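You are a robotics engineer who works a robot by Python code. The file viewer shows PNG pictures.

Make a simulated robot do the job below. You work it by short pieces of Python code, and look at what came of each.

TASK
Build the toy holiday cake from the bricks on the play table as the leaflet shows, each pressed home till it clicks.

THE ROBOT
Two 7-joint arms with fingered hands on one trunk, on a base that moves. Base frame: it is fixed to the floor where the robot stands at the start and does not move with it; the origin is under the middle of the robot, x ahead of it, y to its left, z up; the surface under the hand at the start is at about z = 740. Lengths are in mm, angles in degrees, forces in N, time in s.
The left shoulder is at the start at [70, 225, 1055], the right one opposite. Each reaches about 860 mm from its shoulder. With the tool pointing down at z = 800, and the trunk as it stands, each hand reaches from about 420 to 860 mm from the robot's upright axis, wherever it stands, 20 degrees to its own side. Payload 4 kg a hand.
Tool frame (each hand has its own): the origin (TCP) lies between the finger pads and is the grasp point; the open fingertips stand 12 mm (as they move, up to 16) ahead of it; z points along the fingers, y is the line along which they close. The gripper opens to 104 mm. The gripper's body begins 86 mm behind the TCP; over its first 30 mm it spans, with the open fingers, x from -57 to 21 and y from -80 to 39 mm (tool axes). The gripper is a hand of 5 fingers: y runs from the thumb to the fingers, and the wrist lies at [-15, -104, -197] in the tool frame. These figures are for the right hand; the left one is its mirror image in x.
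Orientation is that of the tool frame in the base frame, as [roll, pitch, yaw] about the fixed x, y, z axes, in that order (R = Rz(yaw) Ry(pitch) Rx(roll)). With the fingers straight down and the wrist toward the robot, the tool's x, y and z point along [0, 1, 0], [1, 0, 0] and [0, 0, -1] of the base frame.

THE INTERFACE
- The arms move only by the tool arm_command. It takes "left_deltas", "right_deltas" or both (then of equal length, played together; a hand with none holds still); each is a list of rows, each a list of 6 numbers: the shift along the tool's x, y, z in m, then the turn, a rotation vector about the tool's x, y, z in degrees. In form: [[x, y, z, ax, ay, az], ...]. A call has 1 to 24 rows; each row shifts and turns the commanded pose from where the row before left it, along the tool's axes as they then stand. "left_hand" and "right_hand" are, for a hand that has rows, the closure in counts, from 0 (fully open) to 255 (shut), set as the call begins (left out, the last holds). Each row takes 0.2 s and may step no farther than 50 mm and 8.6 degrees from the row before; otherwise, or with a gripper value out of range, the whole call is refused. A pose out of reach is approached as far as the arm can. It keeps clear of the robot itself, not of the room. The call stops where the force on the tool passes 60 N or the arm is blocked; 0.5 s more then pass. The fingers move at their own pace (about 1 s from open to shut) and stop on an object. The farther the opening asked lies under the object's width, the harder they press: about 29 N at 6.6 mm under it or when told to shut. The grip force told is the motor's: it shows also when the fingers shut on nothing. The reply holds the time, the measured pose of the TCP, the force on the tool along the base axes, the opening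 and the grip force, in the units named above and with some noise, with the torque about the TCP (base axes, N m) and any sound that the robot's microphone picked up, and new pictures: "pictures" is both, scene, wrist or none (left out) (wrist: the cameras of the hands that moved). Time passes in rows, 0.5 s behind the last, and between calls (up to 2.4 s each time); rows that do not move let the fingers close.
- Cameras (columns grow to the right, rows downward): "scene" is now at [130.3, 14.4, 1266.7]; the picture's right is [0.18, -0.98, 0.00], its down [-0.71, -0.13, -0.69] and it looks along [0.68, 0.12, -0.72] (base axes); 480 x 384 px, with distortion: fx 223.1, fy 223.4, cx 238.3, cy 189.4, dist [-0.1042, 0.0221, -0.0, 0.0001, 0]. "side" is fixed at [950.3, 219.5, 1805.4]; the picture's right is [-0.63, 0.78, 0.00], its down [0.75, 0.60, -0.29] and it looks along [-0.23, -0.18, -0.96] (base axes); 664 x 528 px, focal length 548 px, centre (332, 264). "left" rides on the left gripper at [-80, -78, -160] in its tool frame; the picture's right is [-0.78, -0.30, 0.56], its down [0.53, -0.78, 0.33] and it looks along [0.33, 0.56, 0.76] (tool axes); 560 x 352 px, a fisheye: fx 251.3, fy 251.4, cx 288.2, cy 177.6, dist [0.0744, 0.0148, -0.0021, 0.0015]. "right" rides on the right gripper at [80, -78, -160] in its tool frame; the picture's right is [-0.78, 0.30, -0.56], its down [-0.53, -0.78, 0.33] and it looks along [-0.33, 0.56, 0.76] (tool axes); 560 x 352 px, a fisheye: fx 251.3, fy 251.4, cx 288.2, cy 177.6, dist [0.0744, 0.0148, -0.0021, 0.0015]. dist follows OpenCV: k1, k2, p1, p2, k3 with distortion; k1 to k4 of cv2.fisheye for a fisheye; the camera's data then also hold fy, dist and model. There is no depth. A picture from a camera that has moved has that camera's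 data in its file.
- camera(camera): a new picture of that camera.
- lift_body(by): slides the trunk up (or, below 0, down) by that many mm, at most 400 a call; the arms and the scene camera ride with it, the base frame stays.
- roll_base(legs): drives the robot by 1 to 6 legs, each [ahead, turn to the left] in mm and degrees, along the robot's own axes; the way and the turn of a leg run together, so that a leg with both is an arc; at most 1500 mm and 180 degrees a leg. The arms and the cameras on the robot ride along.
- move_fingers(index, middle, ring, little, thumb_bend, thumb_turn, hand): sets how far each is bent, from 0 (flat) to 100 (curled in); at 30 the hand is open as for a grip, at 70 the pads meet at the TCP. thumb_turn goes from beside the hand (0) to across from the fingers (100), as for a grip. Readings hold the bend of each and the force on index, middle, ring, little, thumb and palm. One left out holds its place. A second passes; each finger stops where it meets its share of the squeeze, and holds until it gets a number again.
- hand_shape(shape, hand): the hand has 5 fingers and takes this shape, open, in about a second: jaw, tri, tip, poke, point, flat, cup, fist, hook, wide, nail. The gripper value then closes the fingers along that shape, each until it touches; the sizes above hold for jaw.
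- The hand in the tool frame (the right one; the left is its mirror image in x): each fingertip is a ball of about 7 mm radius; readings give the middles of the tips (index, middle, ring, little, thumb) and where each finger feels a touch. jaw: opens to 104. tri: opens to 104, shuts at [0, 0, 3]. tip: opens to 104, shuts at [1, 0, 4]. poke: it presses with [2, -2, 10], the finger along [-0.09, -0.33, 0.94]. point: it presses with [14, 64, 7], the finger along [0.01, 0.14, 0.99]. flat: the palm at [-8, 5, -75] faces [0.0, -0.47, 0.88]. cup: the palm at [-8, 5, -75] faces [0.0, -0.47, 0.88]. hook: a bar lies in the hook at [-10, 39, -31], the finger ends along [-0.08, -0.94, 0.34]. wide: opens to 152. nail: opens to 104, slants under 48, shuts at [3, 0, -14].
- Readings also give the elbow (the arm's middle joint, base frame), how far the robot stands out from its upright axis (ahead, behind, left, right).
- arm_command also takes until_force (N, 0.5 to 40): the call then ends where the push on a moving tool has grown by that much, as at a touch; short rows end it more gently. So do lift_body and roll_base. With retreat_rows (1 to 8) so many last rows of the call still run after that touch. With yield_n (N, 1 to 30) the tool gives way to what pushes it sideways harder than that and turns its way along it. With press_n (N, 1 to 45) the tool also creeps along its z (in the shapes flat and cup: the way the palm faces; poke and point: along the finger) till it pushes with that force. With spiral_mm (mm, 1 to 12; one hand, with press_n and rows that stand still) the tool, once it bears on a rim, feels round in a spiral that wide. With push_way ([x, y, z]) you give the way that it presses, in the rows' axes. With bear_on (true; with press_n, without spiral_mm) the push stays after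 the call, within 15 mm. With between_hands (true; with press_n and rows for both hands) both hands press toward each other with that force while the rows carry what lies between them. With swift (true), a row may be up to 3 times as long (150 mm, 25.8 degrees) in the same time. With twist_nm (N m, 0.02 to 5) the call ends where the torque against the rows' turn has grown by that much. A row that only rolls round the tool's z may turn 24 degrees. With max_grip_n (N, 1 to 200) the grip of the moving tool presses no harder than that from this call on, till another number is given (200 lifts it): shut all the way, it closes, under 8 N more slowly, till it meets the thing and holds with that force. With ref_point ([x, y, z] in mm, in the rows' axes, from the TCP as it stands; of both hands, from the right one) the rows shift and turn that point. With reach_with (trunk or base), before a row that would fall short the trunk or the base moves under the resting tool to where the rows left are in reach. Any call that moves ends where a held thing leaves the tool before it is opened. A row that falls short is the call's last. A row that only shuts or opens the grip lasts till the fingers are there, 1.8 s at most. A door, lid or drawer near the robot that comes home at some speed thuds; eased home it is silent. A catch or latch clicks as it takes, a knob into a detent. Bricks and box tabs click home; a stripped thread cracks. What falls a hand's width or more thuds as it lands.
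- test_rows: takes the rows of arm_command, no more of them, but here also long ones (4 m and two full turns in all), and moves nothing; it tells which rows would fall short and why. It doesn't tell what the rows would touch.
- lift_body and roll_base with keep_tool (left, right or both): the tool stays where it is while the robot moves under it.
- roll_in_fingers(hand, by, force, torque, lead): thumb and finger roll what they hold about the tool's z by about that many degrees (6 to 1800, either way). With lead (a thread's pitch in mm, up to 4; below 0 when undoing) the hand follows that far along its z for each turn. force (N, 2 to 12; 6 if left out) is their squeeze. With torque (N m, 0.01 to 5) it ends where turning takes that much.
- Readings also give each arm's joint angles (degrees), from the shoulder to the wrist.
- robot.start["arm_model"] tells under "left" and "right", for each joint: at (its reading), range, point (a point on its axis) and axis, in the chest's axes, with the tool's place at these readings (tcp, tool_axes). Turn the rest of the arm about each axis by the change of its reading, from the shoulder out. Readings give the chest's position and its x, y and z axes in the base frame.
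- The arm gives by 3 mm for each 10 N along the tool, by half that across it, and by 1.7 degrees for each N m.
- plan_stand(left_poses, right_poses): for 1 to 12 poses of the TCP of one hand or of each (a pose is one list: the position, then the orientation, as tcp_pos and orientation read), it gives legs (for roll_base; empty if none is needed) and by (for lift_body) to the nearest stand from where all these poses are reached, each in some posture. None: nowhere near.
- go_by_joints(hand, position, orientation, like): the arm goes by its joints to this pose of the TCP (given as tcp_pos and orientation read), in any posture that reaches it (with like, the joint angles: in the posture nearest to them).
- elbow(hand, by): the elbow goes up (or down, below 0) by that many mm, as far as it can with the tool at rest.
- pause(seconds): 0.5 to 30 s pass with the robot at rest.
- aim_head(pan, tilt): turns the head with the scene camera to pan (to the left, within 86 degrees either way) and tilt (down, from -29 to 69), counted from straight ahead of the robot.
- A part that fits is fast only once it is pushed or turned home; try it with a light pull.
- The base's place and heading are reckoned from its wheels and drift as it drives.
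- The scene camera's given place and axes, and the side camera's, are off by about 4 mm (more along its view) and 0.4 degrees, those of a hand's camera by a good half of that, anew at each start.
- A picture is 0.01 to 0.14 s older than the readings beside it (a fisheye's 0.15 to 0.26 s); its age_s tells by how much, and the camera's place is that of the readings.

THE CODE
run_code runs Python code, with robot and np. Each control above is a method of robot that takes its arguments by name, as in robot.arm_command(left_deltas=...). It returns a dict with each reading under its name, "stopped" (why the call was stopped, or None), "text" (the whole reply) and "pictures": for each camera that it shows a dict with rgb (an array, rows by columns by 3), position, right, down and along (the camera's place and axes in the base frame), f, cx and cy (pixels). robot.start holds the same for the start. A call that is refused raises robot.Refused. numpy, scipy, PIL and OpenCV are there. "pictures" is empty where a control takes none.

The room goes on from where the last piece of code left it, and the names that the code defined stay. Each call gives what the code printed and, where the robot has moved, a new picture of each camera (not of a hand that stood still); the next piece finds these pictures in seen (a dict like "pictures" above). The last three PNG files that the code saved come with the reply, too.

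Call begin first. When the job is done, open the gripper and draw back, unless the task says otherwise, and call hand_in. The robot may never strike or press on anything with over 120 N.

Request:
begin()

```text
The code runs in /workdir/runs/start0.
clock: 0.0
left_tcp_pos: [458.0, 397.6, 980.9]
left_orientation: [179.9, 0.0, 90.0]
left_wrist_force: [0.0, 0.4, -0.2]
left_ft_torque: [0.0, 0.02, -0.03]
left_grip_width: 103.5
left_grip_force: 0.1
left_shape: jaw
left_bend: [30.0, 30.0, 30.0, 30.0, 30.0, 97.0]
left_finger forces: [0.1, 0.0, 0.1, 0.1, 0.1, 0.1]
left_fingertips: [[-5.0, 58.3, 3.4], [10.2, 58.4, 4.1], [28.4, 60.0, -0.3], [43.1, 57.4, -18.4], [0.4, -58.9, 1.9]]
left_joint angles: [36.9, 75.2, -4.0, 118.6, 75.1, -93.5, 28.6]
left_elbow: [137.6, 544.6, 998.1]
right_tcp_pos: [625.1, -45.0, 996.3]
right_orientation: [-180.0, 0.0, 90.0]
right_wrist_force: [0.8, 0.6, 0.7]
right_ft_torque: [0.02, -0.03, -0.04]
right_grip_width: 103.6
right_grip_force: 0.1
right_shape: jaw
right_bend: [30.0, 30.0, 30.0, 30.0, 30.0, 97.0]
right_finger forces: [0.0, 0.1, 0.1, 0.0, 0.0, 0.0]
right_fingertips: [[6.0, 58.5, 3.2], [-10.6, 59.2, 3.1], [-28.0, 58.5, -0.1], [-42.5, 56.6, -18.8], [-0.4, -59.1, 1.8]]
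right_joint angles: [94.0, 19.8, -70.9, 85.0, -121.3, 93.2, -121.0]
right_elbow: [385.7, -317.8, 1084.8]
trunk travel left (down, up): [-550.0, 390.0]
robot x, y, heading: [-2.1, -0.2, -0.4]
stands out: [701.0, 270.0, 619.0, 394.0]
chest position: [-0.2, 0.0, 1056.0]
chest axes: [[1.0, 0.0, -0.0002], [0.0, 1.0, -0.0002], [0.0002, 0.0002, 1.0]]
head pan, tilt: [10.1, 46.0]
at 0 s; pictures: scene, right, left, side
```

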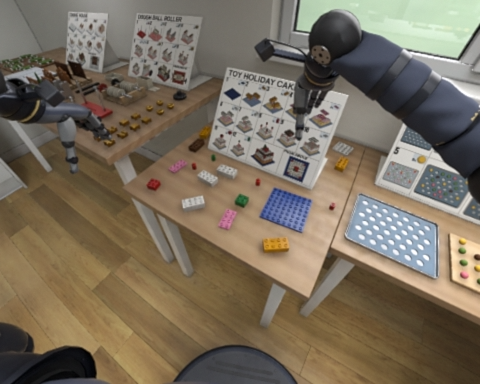

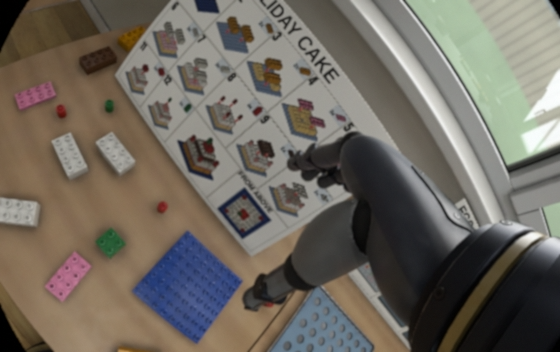

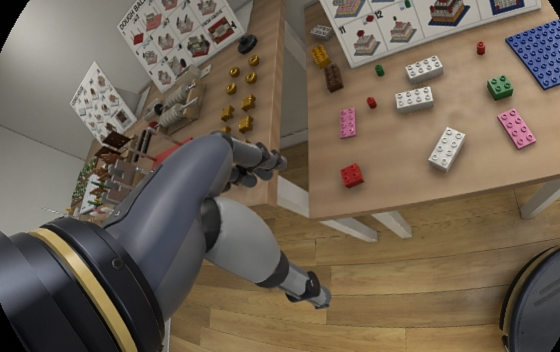

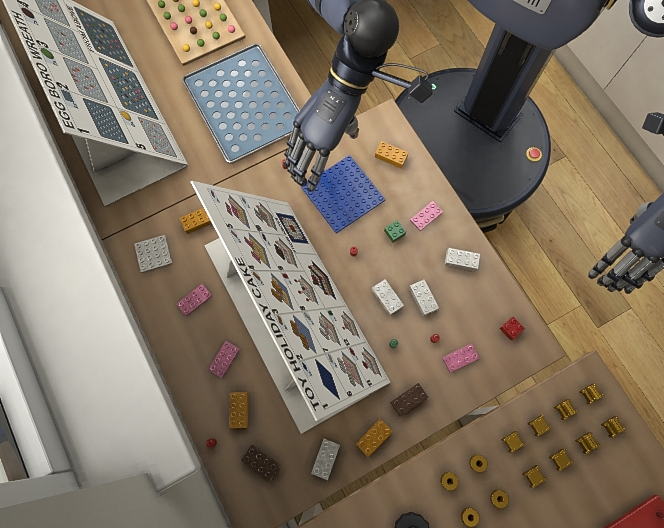

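```python
import os, json
from PIL import Image
import cv2
print(os.getcwd(), os.listdir('.'))
print(robot.start.keys())
print(robot.start['text'][:300])
for k,v in robot.start['pictures'].items():
    print(k, {a:(b if a!='rgb' else b.shape) for a,b in v.items()})
print(robot.start['arm_model'])
def up(im, s=2, name='a.png', box=None):
    a = im
    if box is not None:
        a = a[box[1]:box[3], box[0]:box[2]]
    a = cv2.resize(a, None, fx=s, fy=s, interpolation=cv2.INTER_CUBIC)
    Image.fromarray(a).save(name)
up(robot.start['pictures']['side']['rgb'],2,'side.png')
up(robot.start['pictures']['scene']['rgb'],4,'scene.png',(110,50,400,300))
import time
```

```text
/workdir/runs/start0 ['now.json', '.link', '.new', '.mark', '.shown', 'printed.txt', 'pics']
dict_keys(['stopped', 'text', 'clock', 'left_tcp_pos', 'left_orientation', 'left_wrist_force', 'left_ft_torque', 'left_grip_width', 'left_grip_force', 'left_shape', 'left_bend', 'left_finger forces', 'left_fingertips', 'left_joint angles', 'left_elbow', 'right_tcp_pos', 'right_orientation', 'right_wrist_force', 'right_ft_torque', 'right_grip_width', 'right_grip_force', 'right_shape', 'right_bend', 'right_finger forces', 'right_fingertips', 'right_joint angles', 'right_elbow', 'trunk travel left (down, up)', 'robot x, y, heading', 'stands out', 'chest position', 'chest axes', 'head pan, tilt', 'pictures', 'arm_model'])
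clock: 0.0
left_tcp_pos: [458.0, 397.6, 980.9]
left_orientation: [179.9, 0.0, 90.0]
left_wrist_force: [0.0, 0.4, -0.2]
left_ft_torque: [0.0, 0.02, -0.03]
left_grip_width: 103.5
left_grip_force: 0.1
left_shape: jaw
left_bend: [30.0, 30.0, 30.0, 30.0, 30.0, 97.0]
left_finger forces: [0.1, 0.0, 0.1, 0.
scene {'position': array([ 130.3,   14.4, 1266.7]), 'right': array([ 1.753e-01, -9.845e-01,  1.000e-04]), 'down': array([-0.7083, -0.1262, -0.6945]), 'along': array([ 0.6838,  0.1216, -0.7194]), 'f': 223.1, 'cx': 238.3, 'cy': 189.4, 'fy': 223.4, 'dist': array([-1.042e-01,  2.210e-02, -0.000e+00,  1.000e-04,  0.000e+00]), 'model': 'radial', 'age_s': 0.115, 'rgb': (384, 480, 3)}
right {'position': array([ 546.7,   34.6, 1157.2]), 'right': array([ 0.2956, -0.7766,  0.5563]), 'down': array([-0.7766, -0.5345, -0.3335]), 'along': array([ 0.5563, -0.3336, -0.7611]), 'f': 251.3, 'cx': 288.2, 'cy': 177.6, 'fy': 251.4, 'dist': array([ 0.0744,  0.0148, -0.0021,  0.0015]), 'model': 'fisheye', 'age_s': 0.25, 'rgb': (352, 560, 3)}
left {'position': array([ 378.4,  316.7, 1141.7]), 'right': array([-0.2975, -0.7757, -0.5566]), 'down': array([-0.777 ,  0.5355, -0.3311]), 'along': array([ 0.5548,  0.3339, -0.762 ]), 'f': 251.3, 'cx': 288.2, 'cy': 177.6, 'fy': 251.4, 'dist': array([ 0.0744,  0.0148, -0.0021,  0.0015]), 'model': 'fisheye', 'age_s': 0.221, 'rgb': (352, 560, 3)}
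side {'position': array([ 950.3,  219.5, 1805.4]), 'right': array([-0.6272,  0.7789,  0.    ]), 'down': array([ 0.7456,  0.6003, -0.2893]), 'along': array([-0.2253, -0.1814, -0.9572]), 'f': 548.3, 'cx': 332.0, 'cy': 264.0, 'age_s': 0.108, 'rgb': (528, 664, 3)}
{'left': {'at': [36.93, 75.23, -4.03, 118.58, 75.09, -93.52, 28.63], 'range': [[-66.0, 170.0], [-23.0, 147.0], [-147.0, 147.0], [2.0, 144.0], [-164.0, 164.0], [-115.0, 115.0], [-172.0, 172.0]], 'point': [[69.8, 154.8, 0.1], [69.8, 224.8, 0.1], [85.0, 320.6, -20.0], [137.1, 543.6, -56.2], [213.6, 512.9, 2.6], [353.3, 412.1, 124.1], [386.4, 412.1, 80.2]], 'axis': [[0.0, -1.0, -0.0002], [0.7992, -0.0001, 0.601], [-0.1532, -0.967, 0.2036], [0.5236, -0.2542, -0.8132], [-0.6627, 0.4784, -0.5762], [-0.3827, -0.8777, -0.2886], [-0.6019, -0.0001, 0.7986]], 'slides': [False, False, False, False, False, False, False], 'tcp': [457.7, 397.1, -73.1], 'tool_axes': [[0.0, 1.0, 0.0001], [1.0, 0.0, 0.0001], [0.0001, 0.0001, -1.0]]}, 'right': {'at': [94.05, 19.76, -70.85, 84.98, -121.3, 93.22, -120.97], 'range': [[-66.0, 170.0], [-23.0, 147.0], [-147.0, 147.0], [2.0, 144.0], [-164.0, 164.0], [-115.0, 115.0], [-172.0, 172.0]], 'point': [[69.8, -155.2, 0.1], [69.8, -225.2, 0.0], [162.8, -258.6, 6.6], [385.5, -319.0, 29.0], [441.0, -242.4, 64.9], [520.4, -61.9, 139.6], [553.5, -61.9, 95.7]], 'axis': [[0.0, -1.0, -0.0002], [0.0708, 0.0002, -0.9975], [0.9387, -0.3382, 0.0666], [-0.1775, -0.3088, 0.9344], [0.3764, 0.856, 0.3544], [-0.6847, 0.5147, -0.516], [0.6019, 0.0002, -0.7985]], 'slides': [False, False, False, False, False, False, False], 'tcp': [624.9, -46.9, -57.6], 'tool_axes': [[0.0001, 1.0, 0.0003], [1.0, -0.0001, 0.0001], [0.0001, 0.0003, -1.0]]}}
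at 0 s; pictures: side.png, scene.png
```

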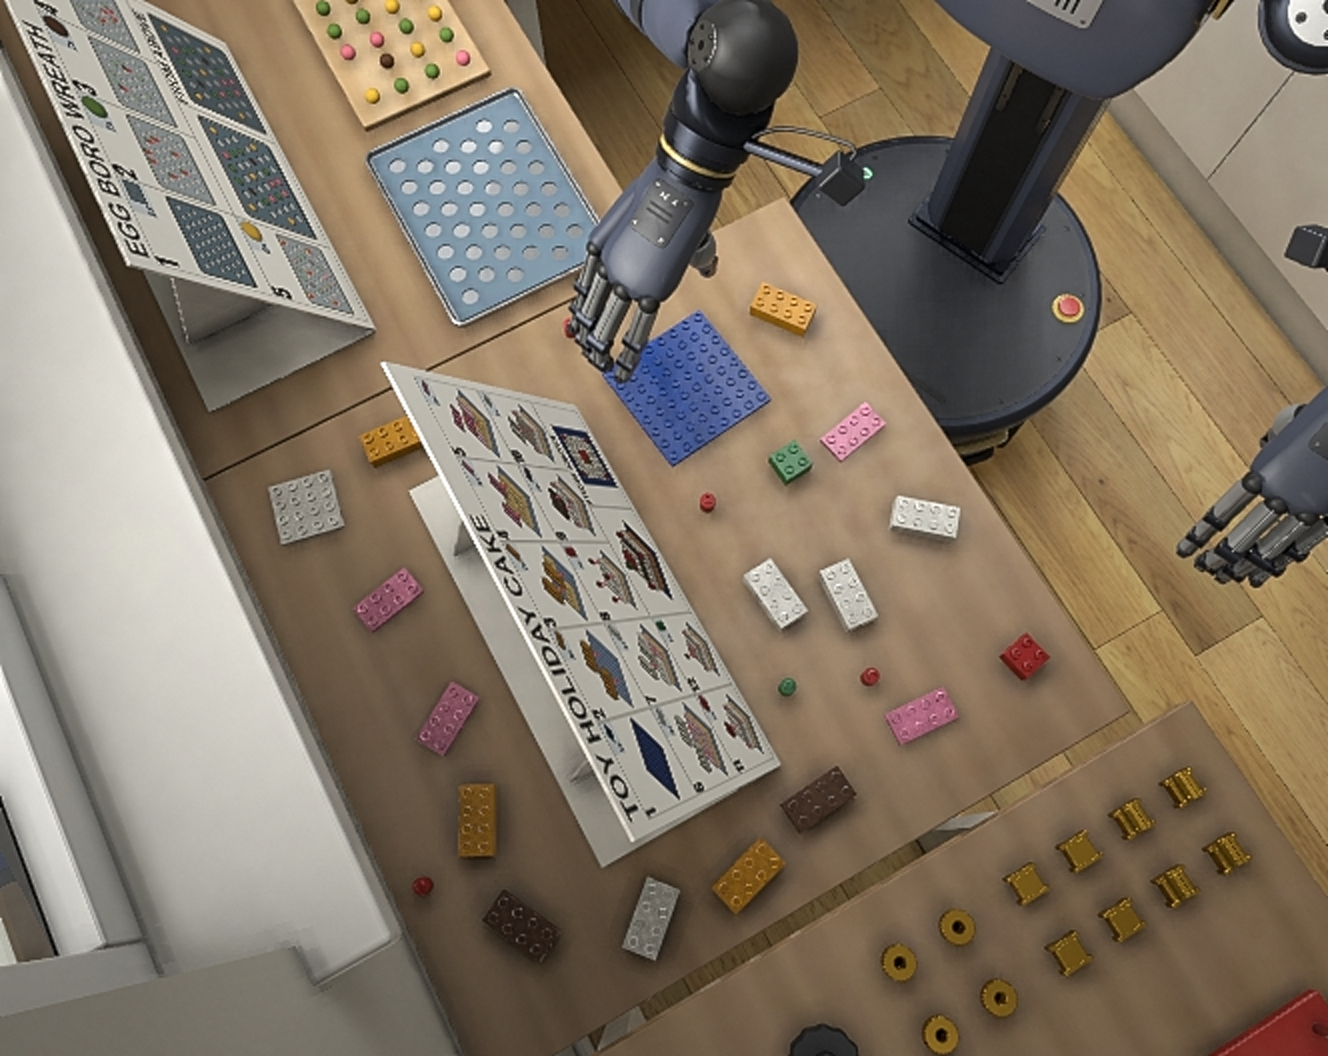

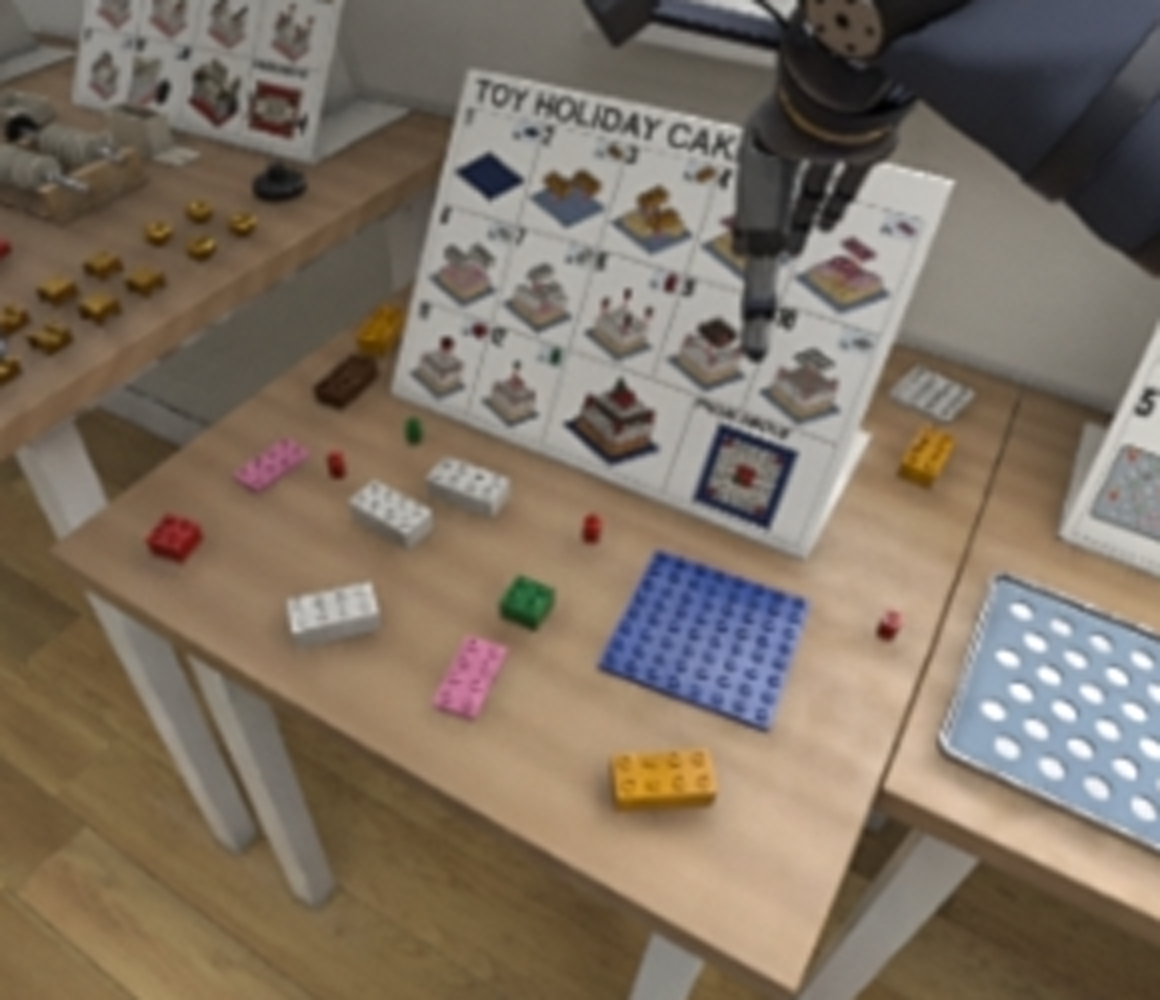

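```python
lib = r'''
import numpy as np, cv2, pickle, time
from PIL import Image
from scipy.spatial.transform import Rotation as Rot
def Rm(o): return Rot.from_euler('xyz', o, degrees=True).as_matrix()
def eul(R): return Rot.from_matrix(R).as_euler('xyz', degrees=True)
def camR(p): return np.stack([p['right'],p['down'],p['along']],1).astype(float)
def Kmat(p): return np.array([[p['f'],0,p['cx']],[0,p.get('fy',p['f']),p['cy']],[0,0,1.]])
def proj(p, P):
    P=np.atleast_2d(np.array(P,float))
    X=(P-p['position'])@camR(p)
    m=p.get('model')
    if m=='fisheye':
        r=np.hypot(X[:,0],X[:,1]); th=np.arctan2(r,X[:,2]); k=p['dist']
        td=th*(1+k[0]*th**2+k[1]*th**4+k[2]*th**6+k[3]*th**8)
        s=td/np.maximum(r,1e-9)
        x=X[:,0]*s; y=X[:,1]*s
    else:
        x=X[:,0]/X[:,2]; y=X[:,1]/X[:,2]
        if m=='radial':
            k=p['dist']; r2=x*x+y*y; d=1+k[0]*r2+k[1]*r2**2+k[4]*r2**3
            x,y=x*d+2*k[2]*x*y+k[3]*(r2+2*x*x), y*d+k[2]*(r2+2*y*y)+2*k[3]*x*y
    return np.stack([x*p['f']+p['cx'], y*p.get('fy',p['f'])+p['cy']],1)
def rays(p, uv):
    uv=np.atleast_2d(np.array(uv,float))
    x=(uv[:,0]-p['cx'])/p['f']; y=(uv[:,1]-p['cy'])/p.get('fy',p['f'])
    m=p.get('model')
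    if m=='fisheye':
        td=np.hypot(x,y); th=td.copy(); k=p['dist']
        for i in range(15):
            f=th*(1+k[0]*th**2+k[1]*th**4+k[2]*th**6+k[3]*th**8)-td
            df=1+3*k[0]*th**2+5*k[1]*th**4+7*k[2]*th**6+9*k[3]*th**8
            th-=f/df
        s=np.sin(th)/np.maximum(td,1e-9)
        d=np.stack([x*s,y*s,np.cos(th)],1)
    else:
        if m=='radial':
            q=cv2.undistortPointsIter(uv.reshape(-1,1,2),Kmat(p),np.array(p['dist'],float),None,None,(3,50,1e-9)).reshape(-1,2)
            x,y=q[:,0],q[:,1]
        d=np.stack([x,y,np.ones_like(x)],1); d/=np.linalg.norm(d,axis=1)[:,None]
    return d@camR(p).T
def onz(p, uv, z):
    d=rays(p,uv); t=(z-p['position'][2])/d[:,2]
    return p['position']+d*t[:,None]
def tri(obs):
    A=np.zeros((3,3)); b=np.zeros(3)
    for p,uv in obs:
        d=rays(p,uv)[0]; M=np.eye(3)-np.outer(d,d); A+=M; b+=M@p['position']
    X=np.linalg.solve(A,b)
    return X,[np.round(proj(p,X)[0]-np.array(uv),1) for p,uv in obs]
def up(im, s=2, name='a.png', box=None):
    a = im
    if box is not None:
        a = a[box[1]:box[3], box[0]:box[2]]
    a = cv2.resize(a, None, fx=s, fy=s, interpolation=cv2.INTER_CUBIC)
    Image.fromarray(a).save(name)
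def rect(p, O, U, V, w, h, s):
    # plane picture: O top-left, U right, V down, w x h mm, s px/mm
    a=(np.arange(int(w*s))+.5)/s; b=(np.arange(int(h*s))+.5)/s
    A,B=np.meshgrid(a,b)
    P=np.array(O,float)+A.reshape(-1,1)*np.array(U,float)+B.reshape(-1,1)*np.array(V,float)
    q=proj(p,P).astype(np.float32).reshape(len(b),len(a),2)
    return cv2.remap(p['rgb'],q[...,0],q[...,1],cv2.INTER_CUBIC)
def save(a,name): Image.fromarray(np.clip(a,0,255).astype(np.uint8)).save(name)
'''
open('lib0.py','w').write(lib); exec(lib)
np.set_printoptions(precision=2, suppress=True, linewidth=150)
S=robot.start['pictures']
side=S['side']; sc=S['scene']
pts={'plate_a':(700,311),'plate_b':(771,399),'plate_c':(674,465),'or1':(783,308),'or2':(390,441),'wplate':(306,506),'pk1':(389,599),'pk2':(448,718),'or3':(477,820),'red1':(422,885),'br1':(521,926),'w4':(651,917),'or4':(749,876),'br2':(818,799),'pk3':(922,716),'red2x2':(1024,656),'red2':(870,676),'green1':(787,686),'w1':(775,594),'w2':(848,594),'w3':(925,516),'pk4':(853,431),'g2x2':(790,461),'red3':(707,502),'red4':(569,326),'tc1':(786,198),'tc2':(1127,712),'tc3':(205,480),'tc4':(455,1050),'lf1':(780,766),'lf2':(603,866),'lf3':(410,490),'lf4':(578,408)}
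for k,v in pts.items():
    print(k, onz(side,np.array(v)/2,745)[0])
def s4(u,v): return (110+u/4-.375,50+v/4-.375)
for n,a,b in [('plate_a',s4(768,729),(700/2,311/2)),('plate_b',s4(600,665),(771/2,399/2)),('plate_c',s4(657,551),(674/2,465/2)),('tc1',s4(797,990),(393,99)),('tc2',s4(55,548),(1127/2,356)),('leafTL',s4(470,70),(633/2,841/2)),('leafTR',s4(955,178),(384/2,362/2)),('leafBL',s4(392,393),(390,383))]:
    print(n,tri([(sc,a),(side,b)]))
```

```text
plate_a [ 486.72 -104.08  745.  ]
plate_b [520.46  17.32 745.  ]
plate_c [641.56 -15.88 745.  ]
or1 [427.93 -36.78 745.  ]
or2 [ 805.31 -261.35  745.  ]
wplate [ 910.73 -279.52  745.  ]
pk1 [ 928.85 -147.6   745.  ]
pk2 [979.17 -23.47 745.  ]
or3 [1032.52   61.22  745.  ]
red1 [1107.48   60.29  745.  ]
br1 [1077.18  154.51  745.  ]
w4 [996.95 241.82 745.  ]
or4 [912.59 289.73 745.  ]
br2 [817.2  298.19 745.  ]
pk3 [692.22 329.85 745.  ]
red2x2 [582.01 373.99 745.  ]
red2 [692.19 268.4  745.  ]
green1 [750.49 211.49 745.  ]
w1 [684.92 147.22 745.  ]
w2 [639.49 203.64 745.  ]
w3 [524.89 216.63 745.  ]
pk4 [495.74 105.38 745.  ]
g2x2 [563.26  74.38 745.  ]
red3 [651.74  35.29 745.  ]
red4 [ 588.62 -202.19  745.  ]
tc1 [ 317.27 -116.11  745.  ]
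tc2 [565.46 481.18 745.  ]
tc3 [ 955.45 -379.66  745.  ]
tc4 [1191.6   176.79  745.  ]
lf1 [815.33 252.02 745.  ]
lf2 [990.23 179.27 745.  ]
lf3 [ 831.78 -208.85  745.  ]
lf4 [ 655.05 -133.58  745.  ]
plate_a (array([490.51, -99.25, 753.81]), [array([ 0.8, -0.1]), array([0.8, 0.6])])
plate_b (array([524.22,  20.76, 755.09]), [array([ 0.6, -0.1]), array([0.7, 0.3])])
plate_c (array([644.72, -11.81, 756.67]), [array([ 0.5, -0.1]), array([0.7, 0.4])])
tc1 (array([ 319.07, -114.48,  748.29]), [array([ 0.3, -0.1]), array([0.3, 0.1])])
tc2 (array([566.46, 481.07, 750.63]), [array([ 0.5, -0. ]), array([0.9, 0. ])])
leafTL (array([ 953.53,  198.07, 1016.63]), [array([ 0.9, -0.1]), array([2., 1.])])
leafTR (array([ 796.54, -187.31, 1016.46]), [array([ 0.1, -0.1]), array([0.1, 0.1])])
leafBL (array([815.79, 254.59, 757.01]), [array([ 0.8, -0.1]), array([1.6, 0.6])])
at 0 s; pictures: none, as the robot has not moved
```

```python
lib1 = r'''
ST={'last':None}
def upd(r):
    ST['last']=r; return r
def pose(h, r=None):
    r=r or ST['last']
    return np.array(r[h+'_tcp_pos'],float), Rm(r[h+'_orientation'])
def mkrows(p0,R0,p1,R1,step=40,astep=7.5,nmin=1):
    rv=Rot.from_matrix(R0.T@R1).as_rotvec()
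    n=int(max(nmin,np.ceil(np.linalg.norm(p1-p0)/step),np.ceil(np.degrees(np.linalg.norm(rv))/astep)))
    rows=[]; R=R0.copy(); dR=Rot.from_rotvec(rv/n).as_matrix()
    for i in range(n):
        d=R.T@(p1-p0)/n/1000
        rows.append([float(x) for x in d]+[float(x) for x in np.degrees(rv/n)])
        R=R@dR
    return rows
def brief(r,h):
    print(h,'pos',r[h+'_tcp_pos'],'ori',r[h+'_orientation'],'F',r[h+'_wrist_force'],'T',r[h+'_ft_torque'],'w',r[h+'_grip_width'],'gf',r[h+'_grip_force'],'| stop:',r['stopped'], '|', r['text'].split('\n')[-1])
def test(h,p1,R1,p0=None,R0=None):
    if p0 is None: p0,R0=pose(h)
    rows=mkrows(p0,R0,np.array(p1,float),R1)
    if len(rows)>24: rows=mkrows(p0,R0,np.array(p1,float),R1,step=1e9,astep=1e9,nmin=24)
    r=robot.test_rows(**{h+'_deltas':rows})
    return r
CAMOFF={'right':np.array([80,-78,-160.]),'left':np.array([-80,-78,-160.])}
def Rdown(yaw): return Rm([180,0,90+yaw])   # yaw: heading of tool y (thumb->fingers)
'''
open('lib1.py','w').write(lib1); exec(lib1)
upd(robot.start)
TL=np.array([953.5,198.1,1016.5]); TR=np.array([796.5,-187.3,1016.5]); BL=np.array([815.8,254.6,755.])
LU=(TR-TL)/np.linalg.norm(TR-TL); LV=(BL-TL); LV-=LU*(LV@LU); print(np.linalg.norm(TR-TL),np.linalg.norm(LV)); LV/=np.linalg.norm(LV); LN=np.cross(LV,LU); print(LU,LV,LN)
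a=rect(S['right'],TL-10*LU-10*LV,LU,LV,435,320,3); save(a,'leaf.png')
r=test('right',[560,0,1000],Rdown(-22)); print(r['text']); print(r.keys())
```

```text
416.1516069895681 300.8914241331871
[-0.38 -0.93  0.  ] [-0.46  0.19 -0.87] [-0.8   0.33  0.49]
every row is in reach
right fingertips at the last pose, as now bent (base frame): [[616.0, -18.0, 998.0], [611.0, -34.0, 997.0], [604.0, -50.0, 1001.0], [597.0, -63.0, 1020.0], [505.0, 20.0, 999.0]]
dict_keys(['stopped', 'text', 'every row is in reach', 'right fingertips at the last pose, as now bent (base frame)', 'pictures'])
at 0 s; pictures: scene, side, leaf.png
```

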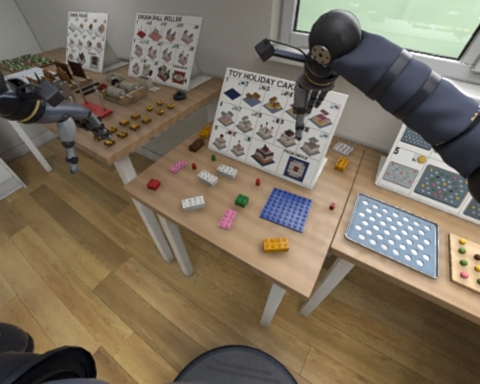

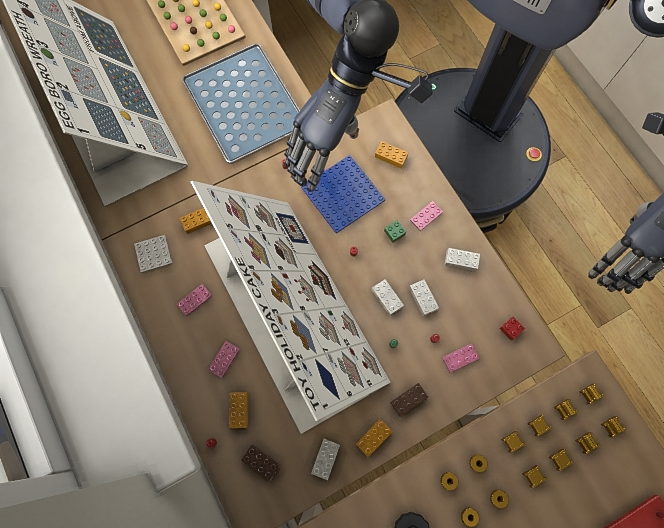

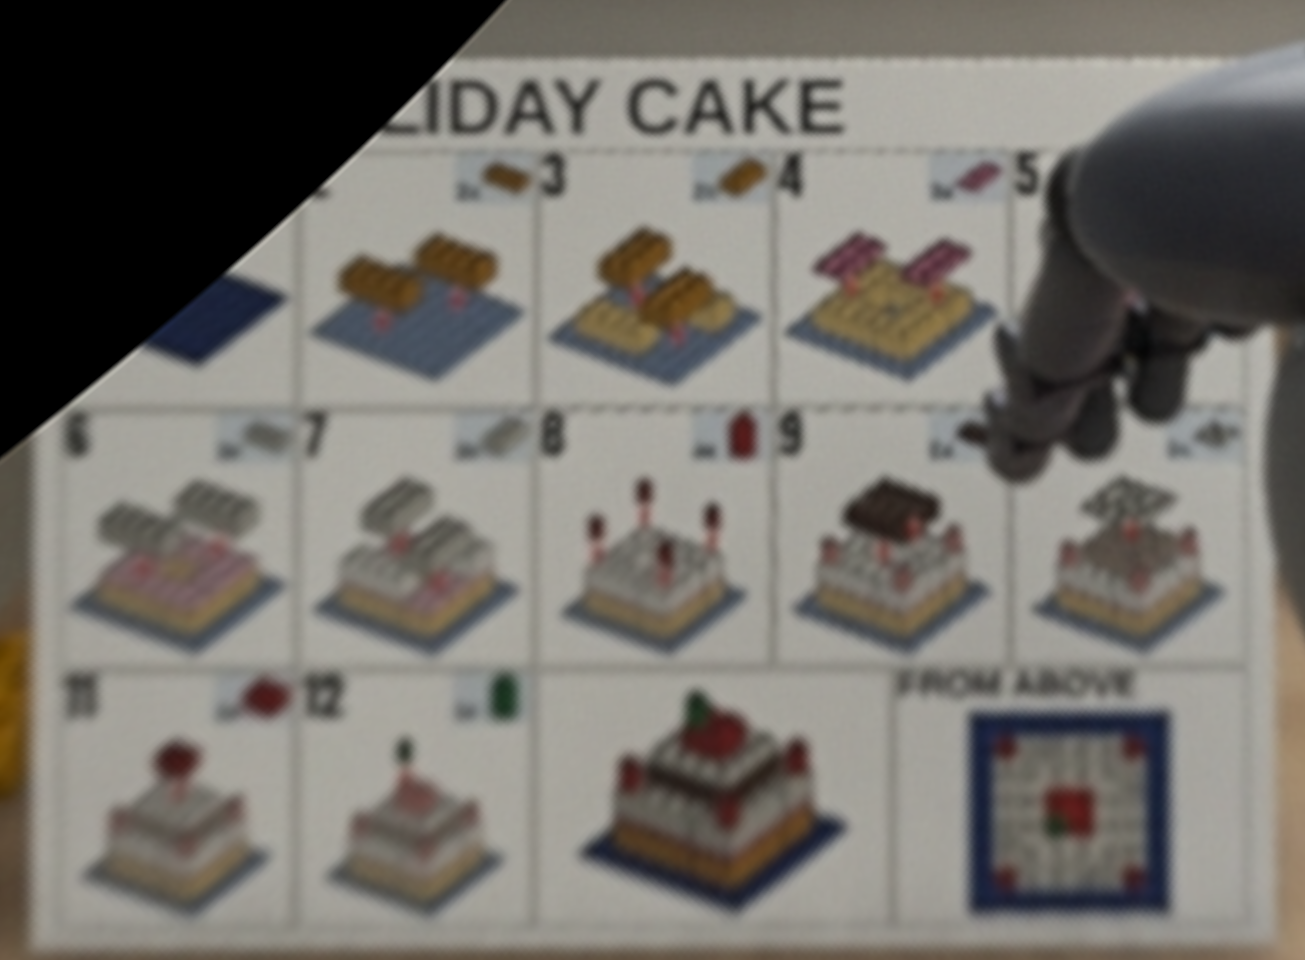

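```python
lib2 = r'''
def go(h,p1,R1=None,step=40,astep=7.5,nmin=1,check=True,verbose=True,**kw):
    p0,R0=pose(h); p1=np.array(p1,float)
    if R1 is None: R1=R0
    rows=mkrows(p0,R0,p1,R1,step,astep,nmin)
    if check:
        t=test(h,p1,R1)
        if 'every row is in reach' not in t:
            print('NOT IN REACH',t['text']); raise RuntimeError('reach')
    for i in range(0,len(rows),24):
        r=upd(robot.arm_command(**{h+'_deltas':rows[i:i+24]},**kw))
        if r['stopped']: break
    if verbose: brief(r,h)
    if r['stopped'] and 'until_force' not in kw: raise RuntimeError('stopped '+str(r['stopped']))
    return r
def cam(c):
    r=robot.camera(camera=c)
    if 'left_tcp_pos' in r: upd(r)
    return r['pictures'][c]
'''
open('lib2.py','w').write(lib2); exec(lib2)
r=go('right',[480,-300,1000],Rdown(0))
print(r['text'])
ims=[]
for pan,tilt in [(80,45),(-80,45),(30,25),(-30,25)]:
    r=upd(robot.aim_head(pan=pan,tilt=tilt)); ims.append(r['pictures']['scene']['rgb'])
save(np.vstack([np.hstack(ims[:2]),np.hstack(ims[2:])]),'look.png')
r=upd(robot.aim_head(pan=5,tilt=42))
r=robot.camera(camera='left'); print(r.keys())
```

```text
right pos [474.2, -303.1, 999.3] ori [179.9, -0.1, 90.0] F [-0.3, -0.3, 0.8] T [-0.04, 0.05, -0.02] w 103.8 gf 0.0 | stop: None | head pan, tilt: [10.1, 46.0]
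clock: 2.1
left_tcp_pos: [457.8, 397.4, 981.0]
left_orientation: [179.9, 0.0, 90.0]
left_wrist_force: [-0.6, 0.0, 0.0]
left_ft_torque: [0.0, -0.01, 0.03]
left_grip_width: 103.5
left_grip_force: 0.0
left_shape: jaw
left_bend: [30.0, 30.0, 30.0, 30.0, 30.0, 97.0]
left_finger forces: [0.0, 0.1, 0.0, 0.0, 0.0, 0.0]
left_fingertips: [[-5.0, 58.3, 3.4], [10.2, 58.4, 4.1], [28.4, 60.0, -0.3], [43.1, 57.4, -18.4], [0.4, -58.9, 1.9]]
left_joint angles: [36.9, 75.2, -4.0, 118.5, 75.1, -93.5, 28.6]
left_elbow: [137.6, 544.6, 998.1]
right_tcp_pos: [474.2, -303.1, 999.3]
right_orientation: [179.9, -0.1, 90.0]
right_wrist_force: [-0.3, -0.3, 0.8]
right_ft_torque: [-0.04, 0.05, -0.02]
right_grip_width: 103.8
right_grip_force: 0.0
right_shape: jaw
right_bend: [30.0, 30.0, 30.0, 30.0, 30.0, 97.0]
right_finger forces: [0.0, 0.0, 0.0, 0.0, 0.0, 0.0]
right_fingertips: [[6.0, 58.5, 3.2], [-10.6, 59.2, 3.1], [-28.0, 58.5, -0.1], [-42.5, 56.6, -18.8], [-0.4, -59.1, 1.8]]
right_joint angles: [87.6, 71.3, -58.3, 122.2, -103.2, 91.0, -132.6]
right_elbow: [188.4, -531.0, 1060.9]
right joints allow a turn about the tool's z of: [320.0, -30.0]
trunk travel left (down, up): [-550.0, 390.0]
robot x, y, heading: [-2.1, -0.2, -0.4]
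stands out: [551.0, 270.0, 618.0, 607.0]
chest position: [-0.5, -0.4, 1056.0]
chest axes: [[1.0, 0.0, 0.0001], [0.0, 1.0, 0.0002], [-0.0001, -0.0002, 1.0]]
head pan, tilt: [10.1, 46.0]
dict_keys(['stopped', 'text', 'taken', 'pictures'])
at 12 s; pictures: scene, right, side, look.png
```

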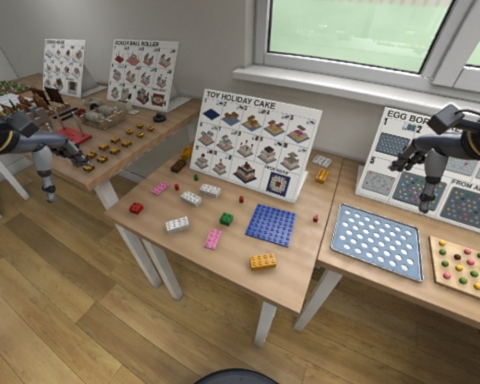

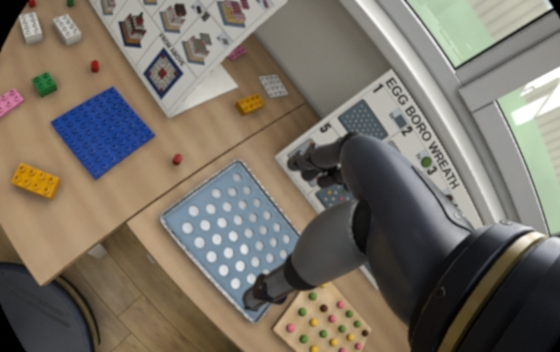

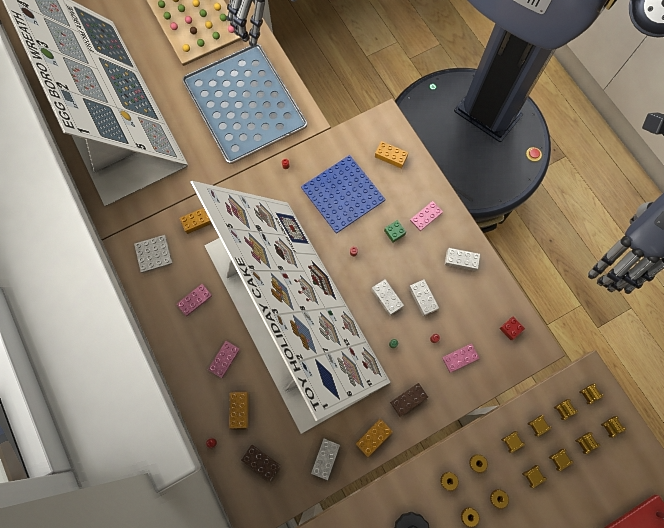

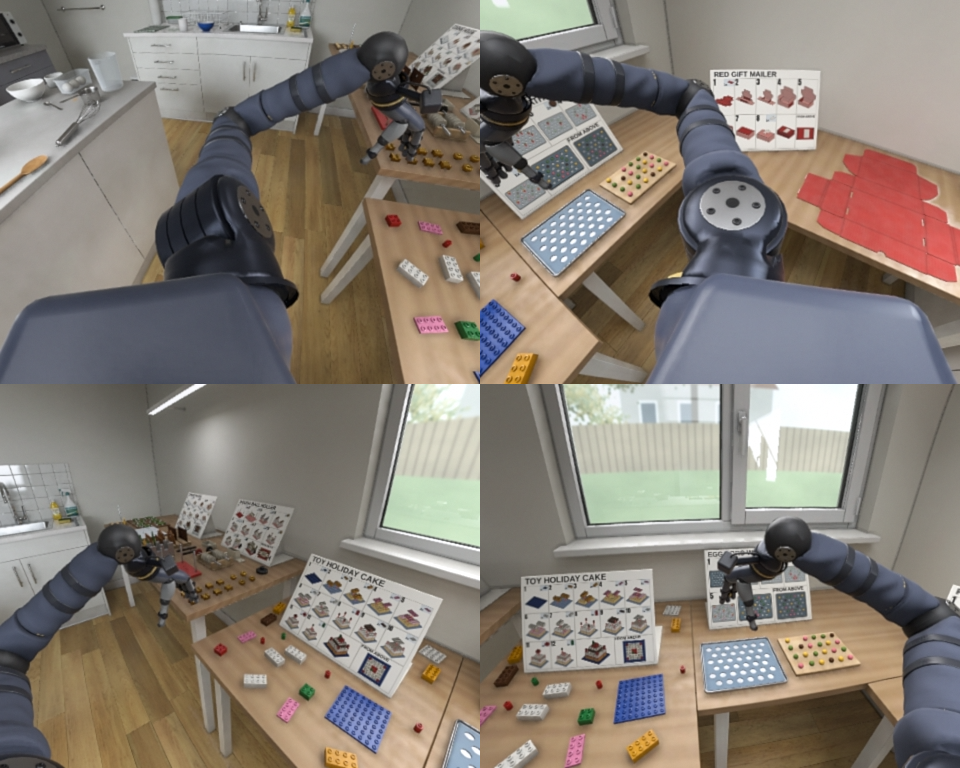

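```python
def cam(c):
    return robot.camera(camera=c)['pictures'][c]
r=upd(robot.hand_shape(shape='fist',hand='left'))
def alignR(R0,a_tool,b_world):
    a=R0@(a_tool/np.linalg.norm(a_tool)); b=b_world/np.linalg.norm(b_world)
    v=np.cross(a,b); ang=np.arctan2(np.linalg.norm(v),a@b)
    return Rot.from_rotvec(v/np.linalg.norm(v)*ang).as_matrix()@R0
Rl=alignR(Rdown(-22.5),np.array([-.3,.3,.9]),-LN); print(eul(Rl),Rl)
def leafpose(u,v,d):
    c=TL+u*LU+v*LV+d*LN
    return c-Rl@CAMOFF['left']
for u,v in [(80,90),(210,90),(340,90),(340,220),(210,220),(80,220)]:
    p=leafpose(u,v,190); print(p, (p-TL)@LN, test('left',p,Rl)['text'].split('\n')[0])
r=go('left',leafpose(110,90,260),Rl)
p=cam('left'); a=rect(p,TL-10*LU-10*LV,LU,LV,435,320,3); save(a,'leaf.png')
```

```text
[138.57  -3.18  86.25] [[ 0.07  0.75  0.66]
 [ 1.   -0.09 -0.  ]
 [ 0.06  0.66 -0.75]]
[898.64 275.84 968.46] 45.87757729182902 every row is in reach
[849.6  155.44 968.46] 45.877577291829034 every row is in reach
[800.55  35.05 968.46] 45.87757729182896 every row is in reach
[741.    59.31 855.48] 45.877577291829 every row is in reach
[790.04 179.7  855.48] 45.87757729182907 every row is in reach
[839.09 300.1  855.48] 45.877577291829056 every row is in reach
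left pos [832.4, 271.4, 1000.7] ori [138.7, -3.0, 86.3] F [-0.2, 0.5, 0.2] T [0.03, -0.03, 0.0] w 0.0 gf 0.0 | stop: None | head pan, tilt: [5.1, 41.9]
at 16 s; pictures: scene, left, side, leaf.png
```

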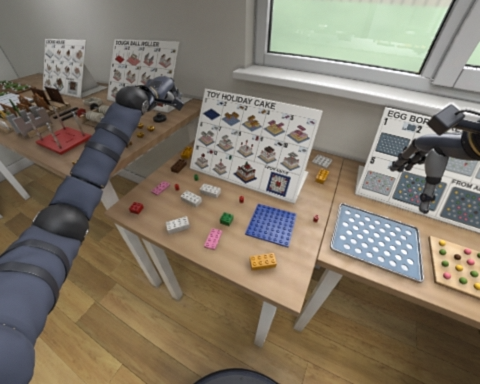

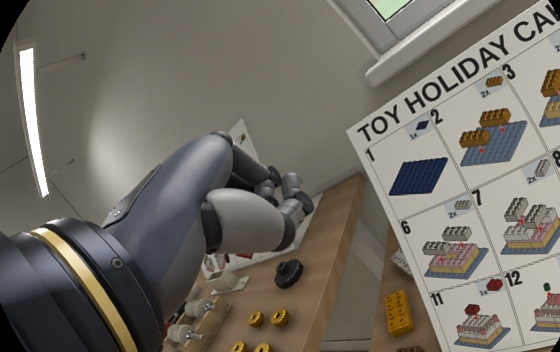

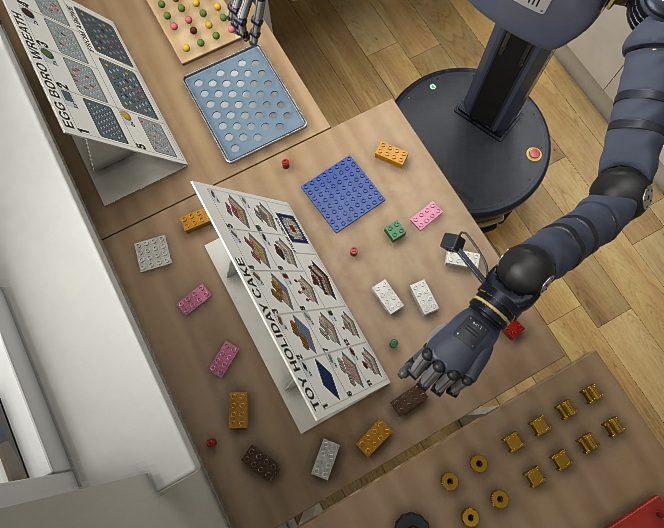

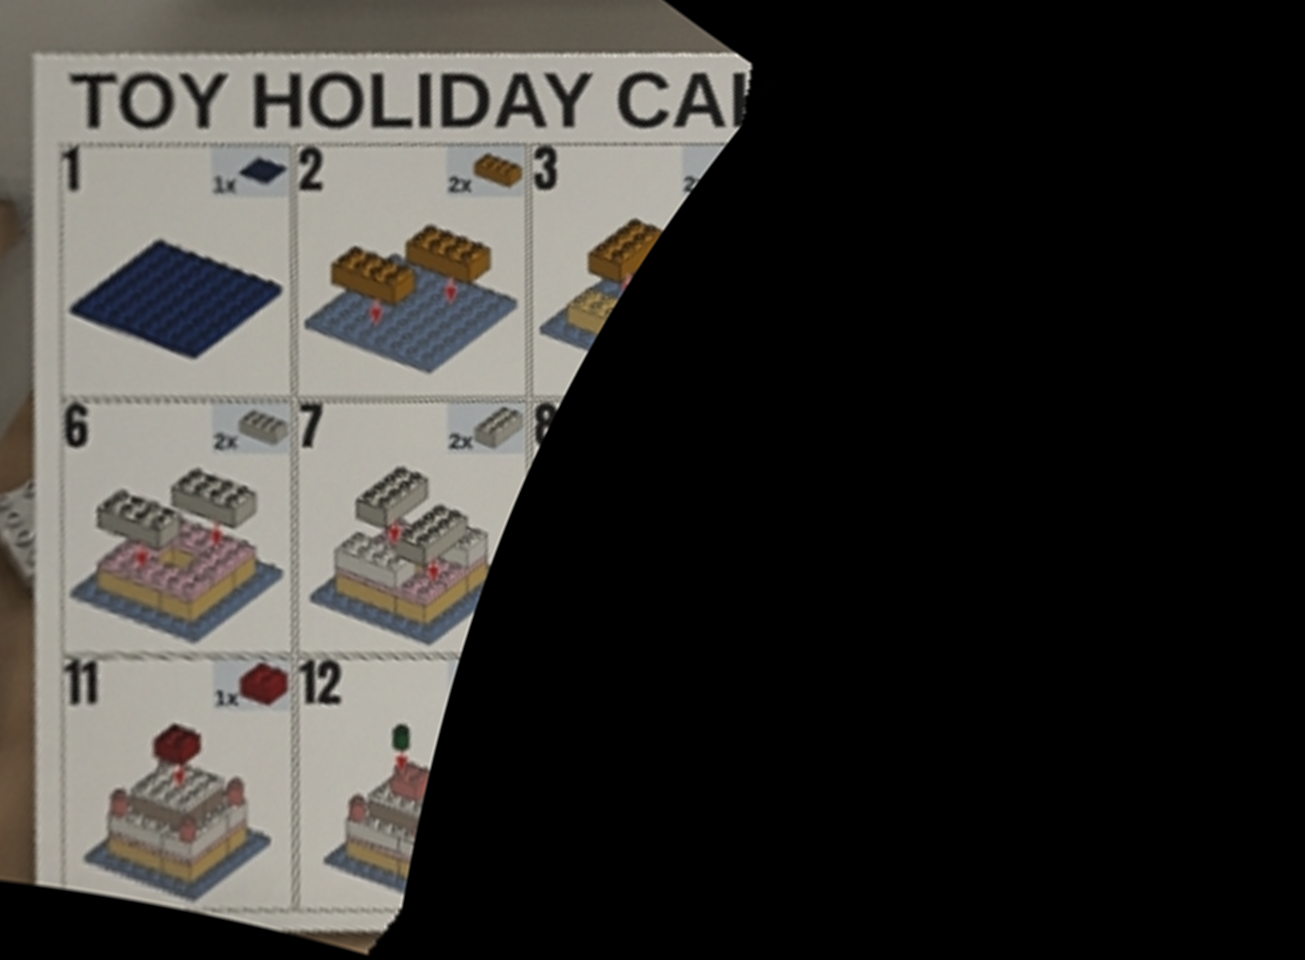

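```python
LP={}
for u,v in [(160,70),(240,70),(320,70),(400,70),(400,190),(320,190),(240,190),(170,190)]:
    r=go('left',leafpose(u,v,185),Rl)
    robot.pause(seconds=0.5)
    LP[(u,v)]=[cam('left') for i in range(3)]
def cell(key,u0,v0,w=84,h=92,s=7):
    return np.mean([rect(p,TL+u0*LU+v0*LV,LU,LV,w,h,s).astype(float) for p in LP[key]],0)
save(np.hstack([cell((160,70),86,36),cell((240,70),164,36)]),'c23.png')
save(np.hstack([cell((320,70),243,36),cell((400,70),321,36)]),'c45.png')
save(np.hstack([cell((170,190),8,122),cell((170,190),86,122)]),'c67.png')
r=go('left',leafpose(240,150,300),Rl)
```

```text
left pos [880.1, 194.7, 985.1] ori [138.7, -3.4, 86.3] F [-0.1, 0.0, 0.3] T [-0.03, 0.04, -0.04] w 0.0 gf 0.0 | stop: None | head pan, tilt: [5.1, 41.9]
left pos [852.0, 120.5, 985.0] ori [138.6, -2.9, 86.4] F [0.0, -0.1, 0.3] T [-0.02, 0.03, 0.01] w 0.0 gf 0.1 | stop: None | head pan, tilt: [5.0, 41.9]
left pos [820.6, 49.1, 978.4] ori [138.6, -3.4, 85.9] F [0.2, 0.3, 0.2] T [0.0, -0.02, 0.0] w 0.0 gf 0.1 | stop: None | head pan, tilt: [5.0, 41.9]
left pos [791.4, -21.6, 985.3] ori [138.6, -3.3, 86.3] F [0.0, -0.1, 0.0] T [0.03, 0.03, -0.02] w 0.0 gf 0.2 | stop: None | head pan, tilt: [5.1, 41.9]
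left pos [737.3, -4.8, 881.5] ori [138.5, -3.3, 86.1] F [-0.2, 0.0, -0.3] T [0.01, 0.0, -0.04] w 0.0 gf 0.0 | stop: None | head pan, tilt: [5.1, 41.9]
left pos [763.5, 70.1, 875.9] ori [138.6, -3.0, 86.3] F [0.3, 0.6, -0.3] T [0.03, 0.01, -0.01] w 0.0 gf 0.0 | stop: None | head pan, tilt: [5.1, 41.9]
left pos [795.5, 142.9, 882.5] ori [138.5, -3.0, 86.2] F [0.5, -0.5, 0.5] T [-0.01, -0.01, 0.0] w 0.0 gf 0.1 | stop: None | head pan, tilt: [5.0, 41.9]
left pos [825.2, 208.6, 878.2] ori [138.5, -2.9, 86.2] F [0.1, 0.1, 0.8] T [-0.01, 0.0, 0.01] w 0.0 gf 0.1 | stop: None | head pan, tilt: [5.1, 41.9]
left pos [721.8, 175.8, 969.7] ori [138.6, -3.4, 86.3] F [-0.3, -0.2, 0.4] T [-0.01, 0.04, -0.03] w 0.0 gf 0.0 | stop: None | head pan, tilt: [5.0, 41.9]
at 30 s; pictures: scene, left, side, c23.png, c45.png, c67.png
```

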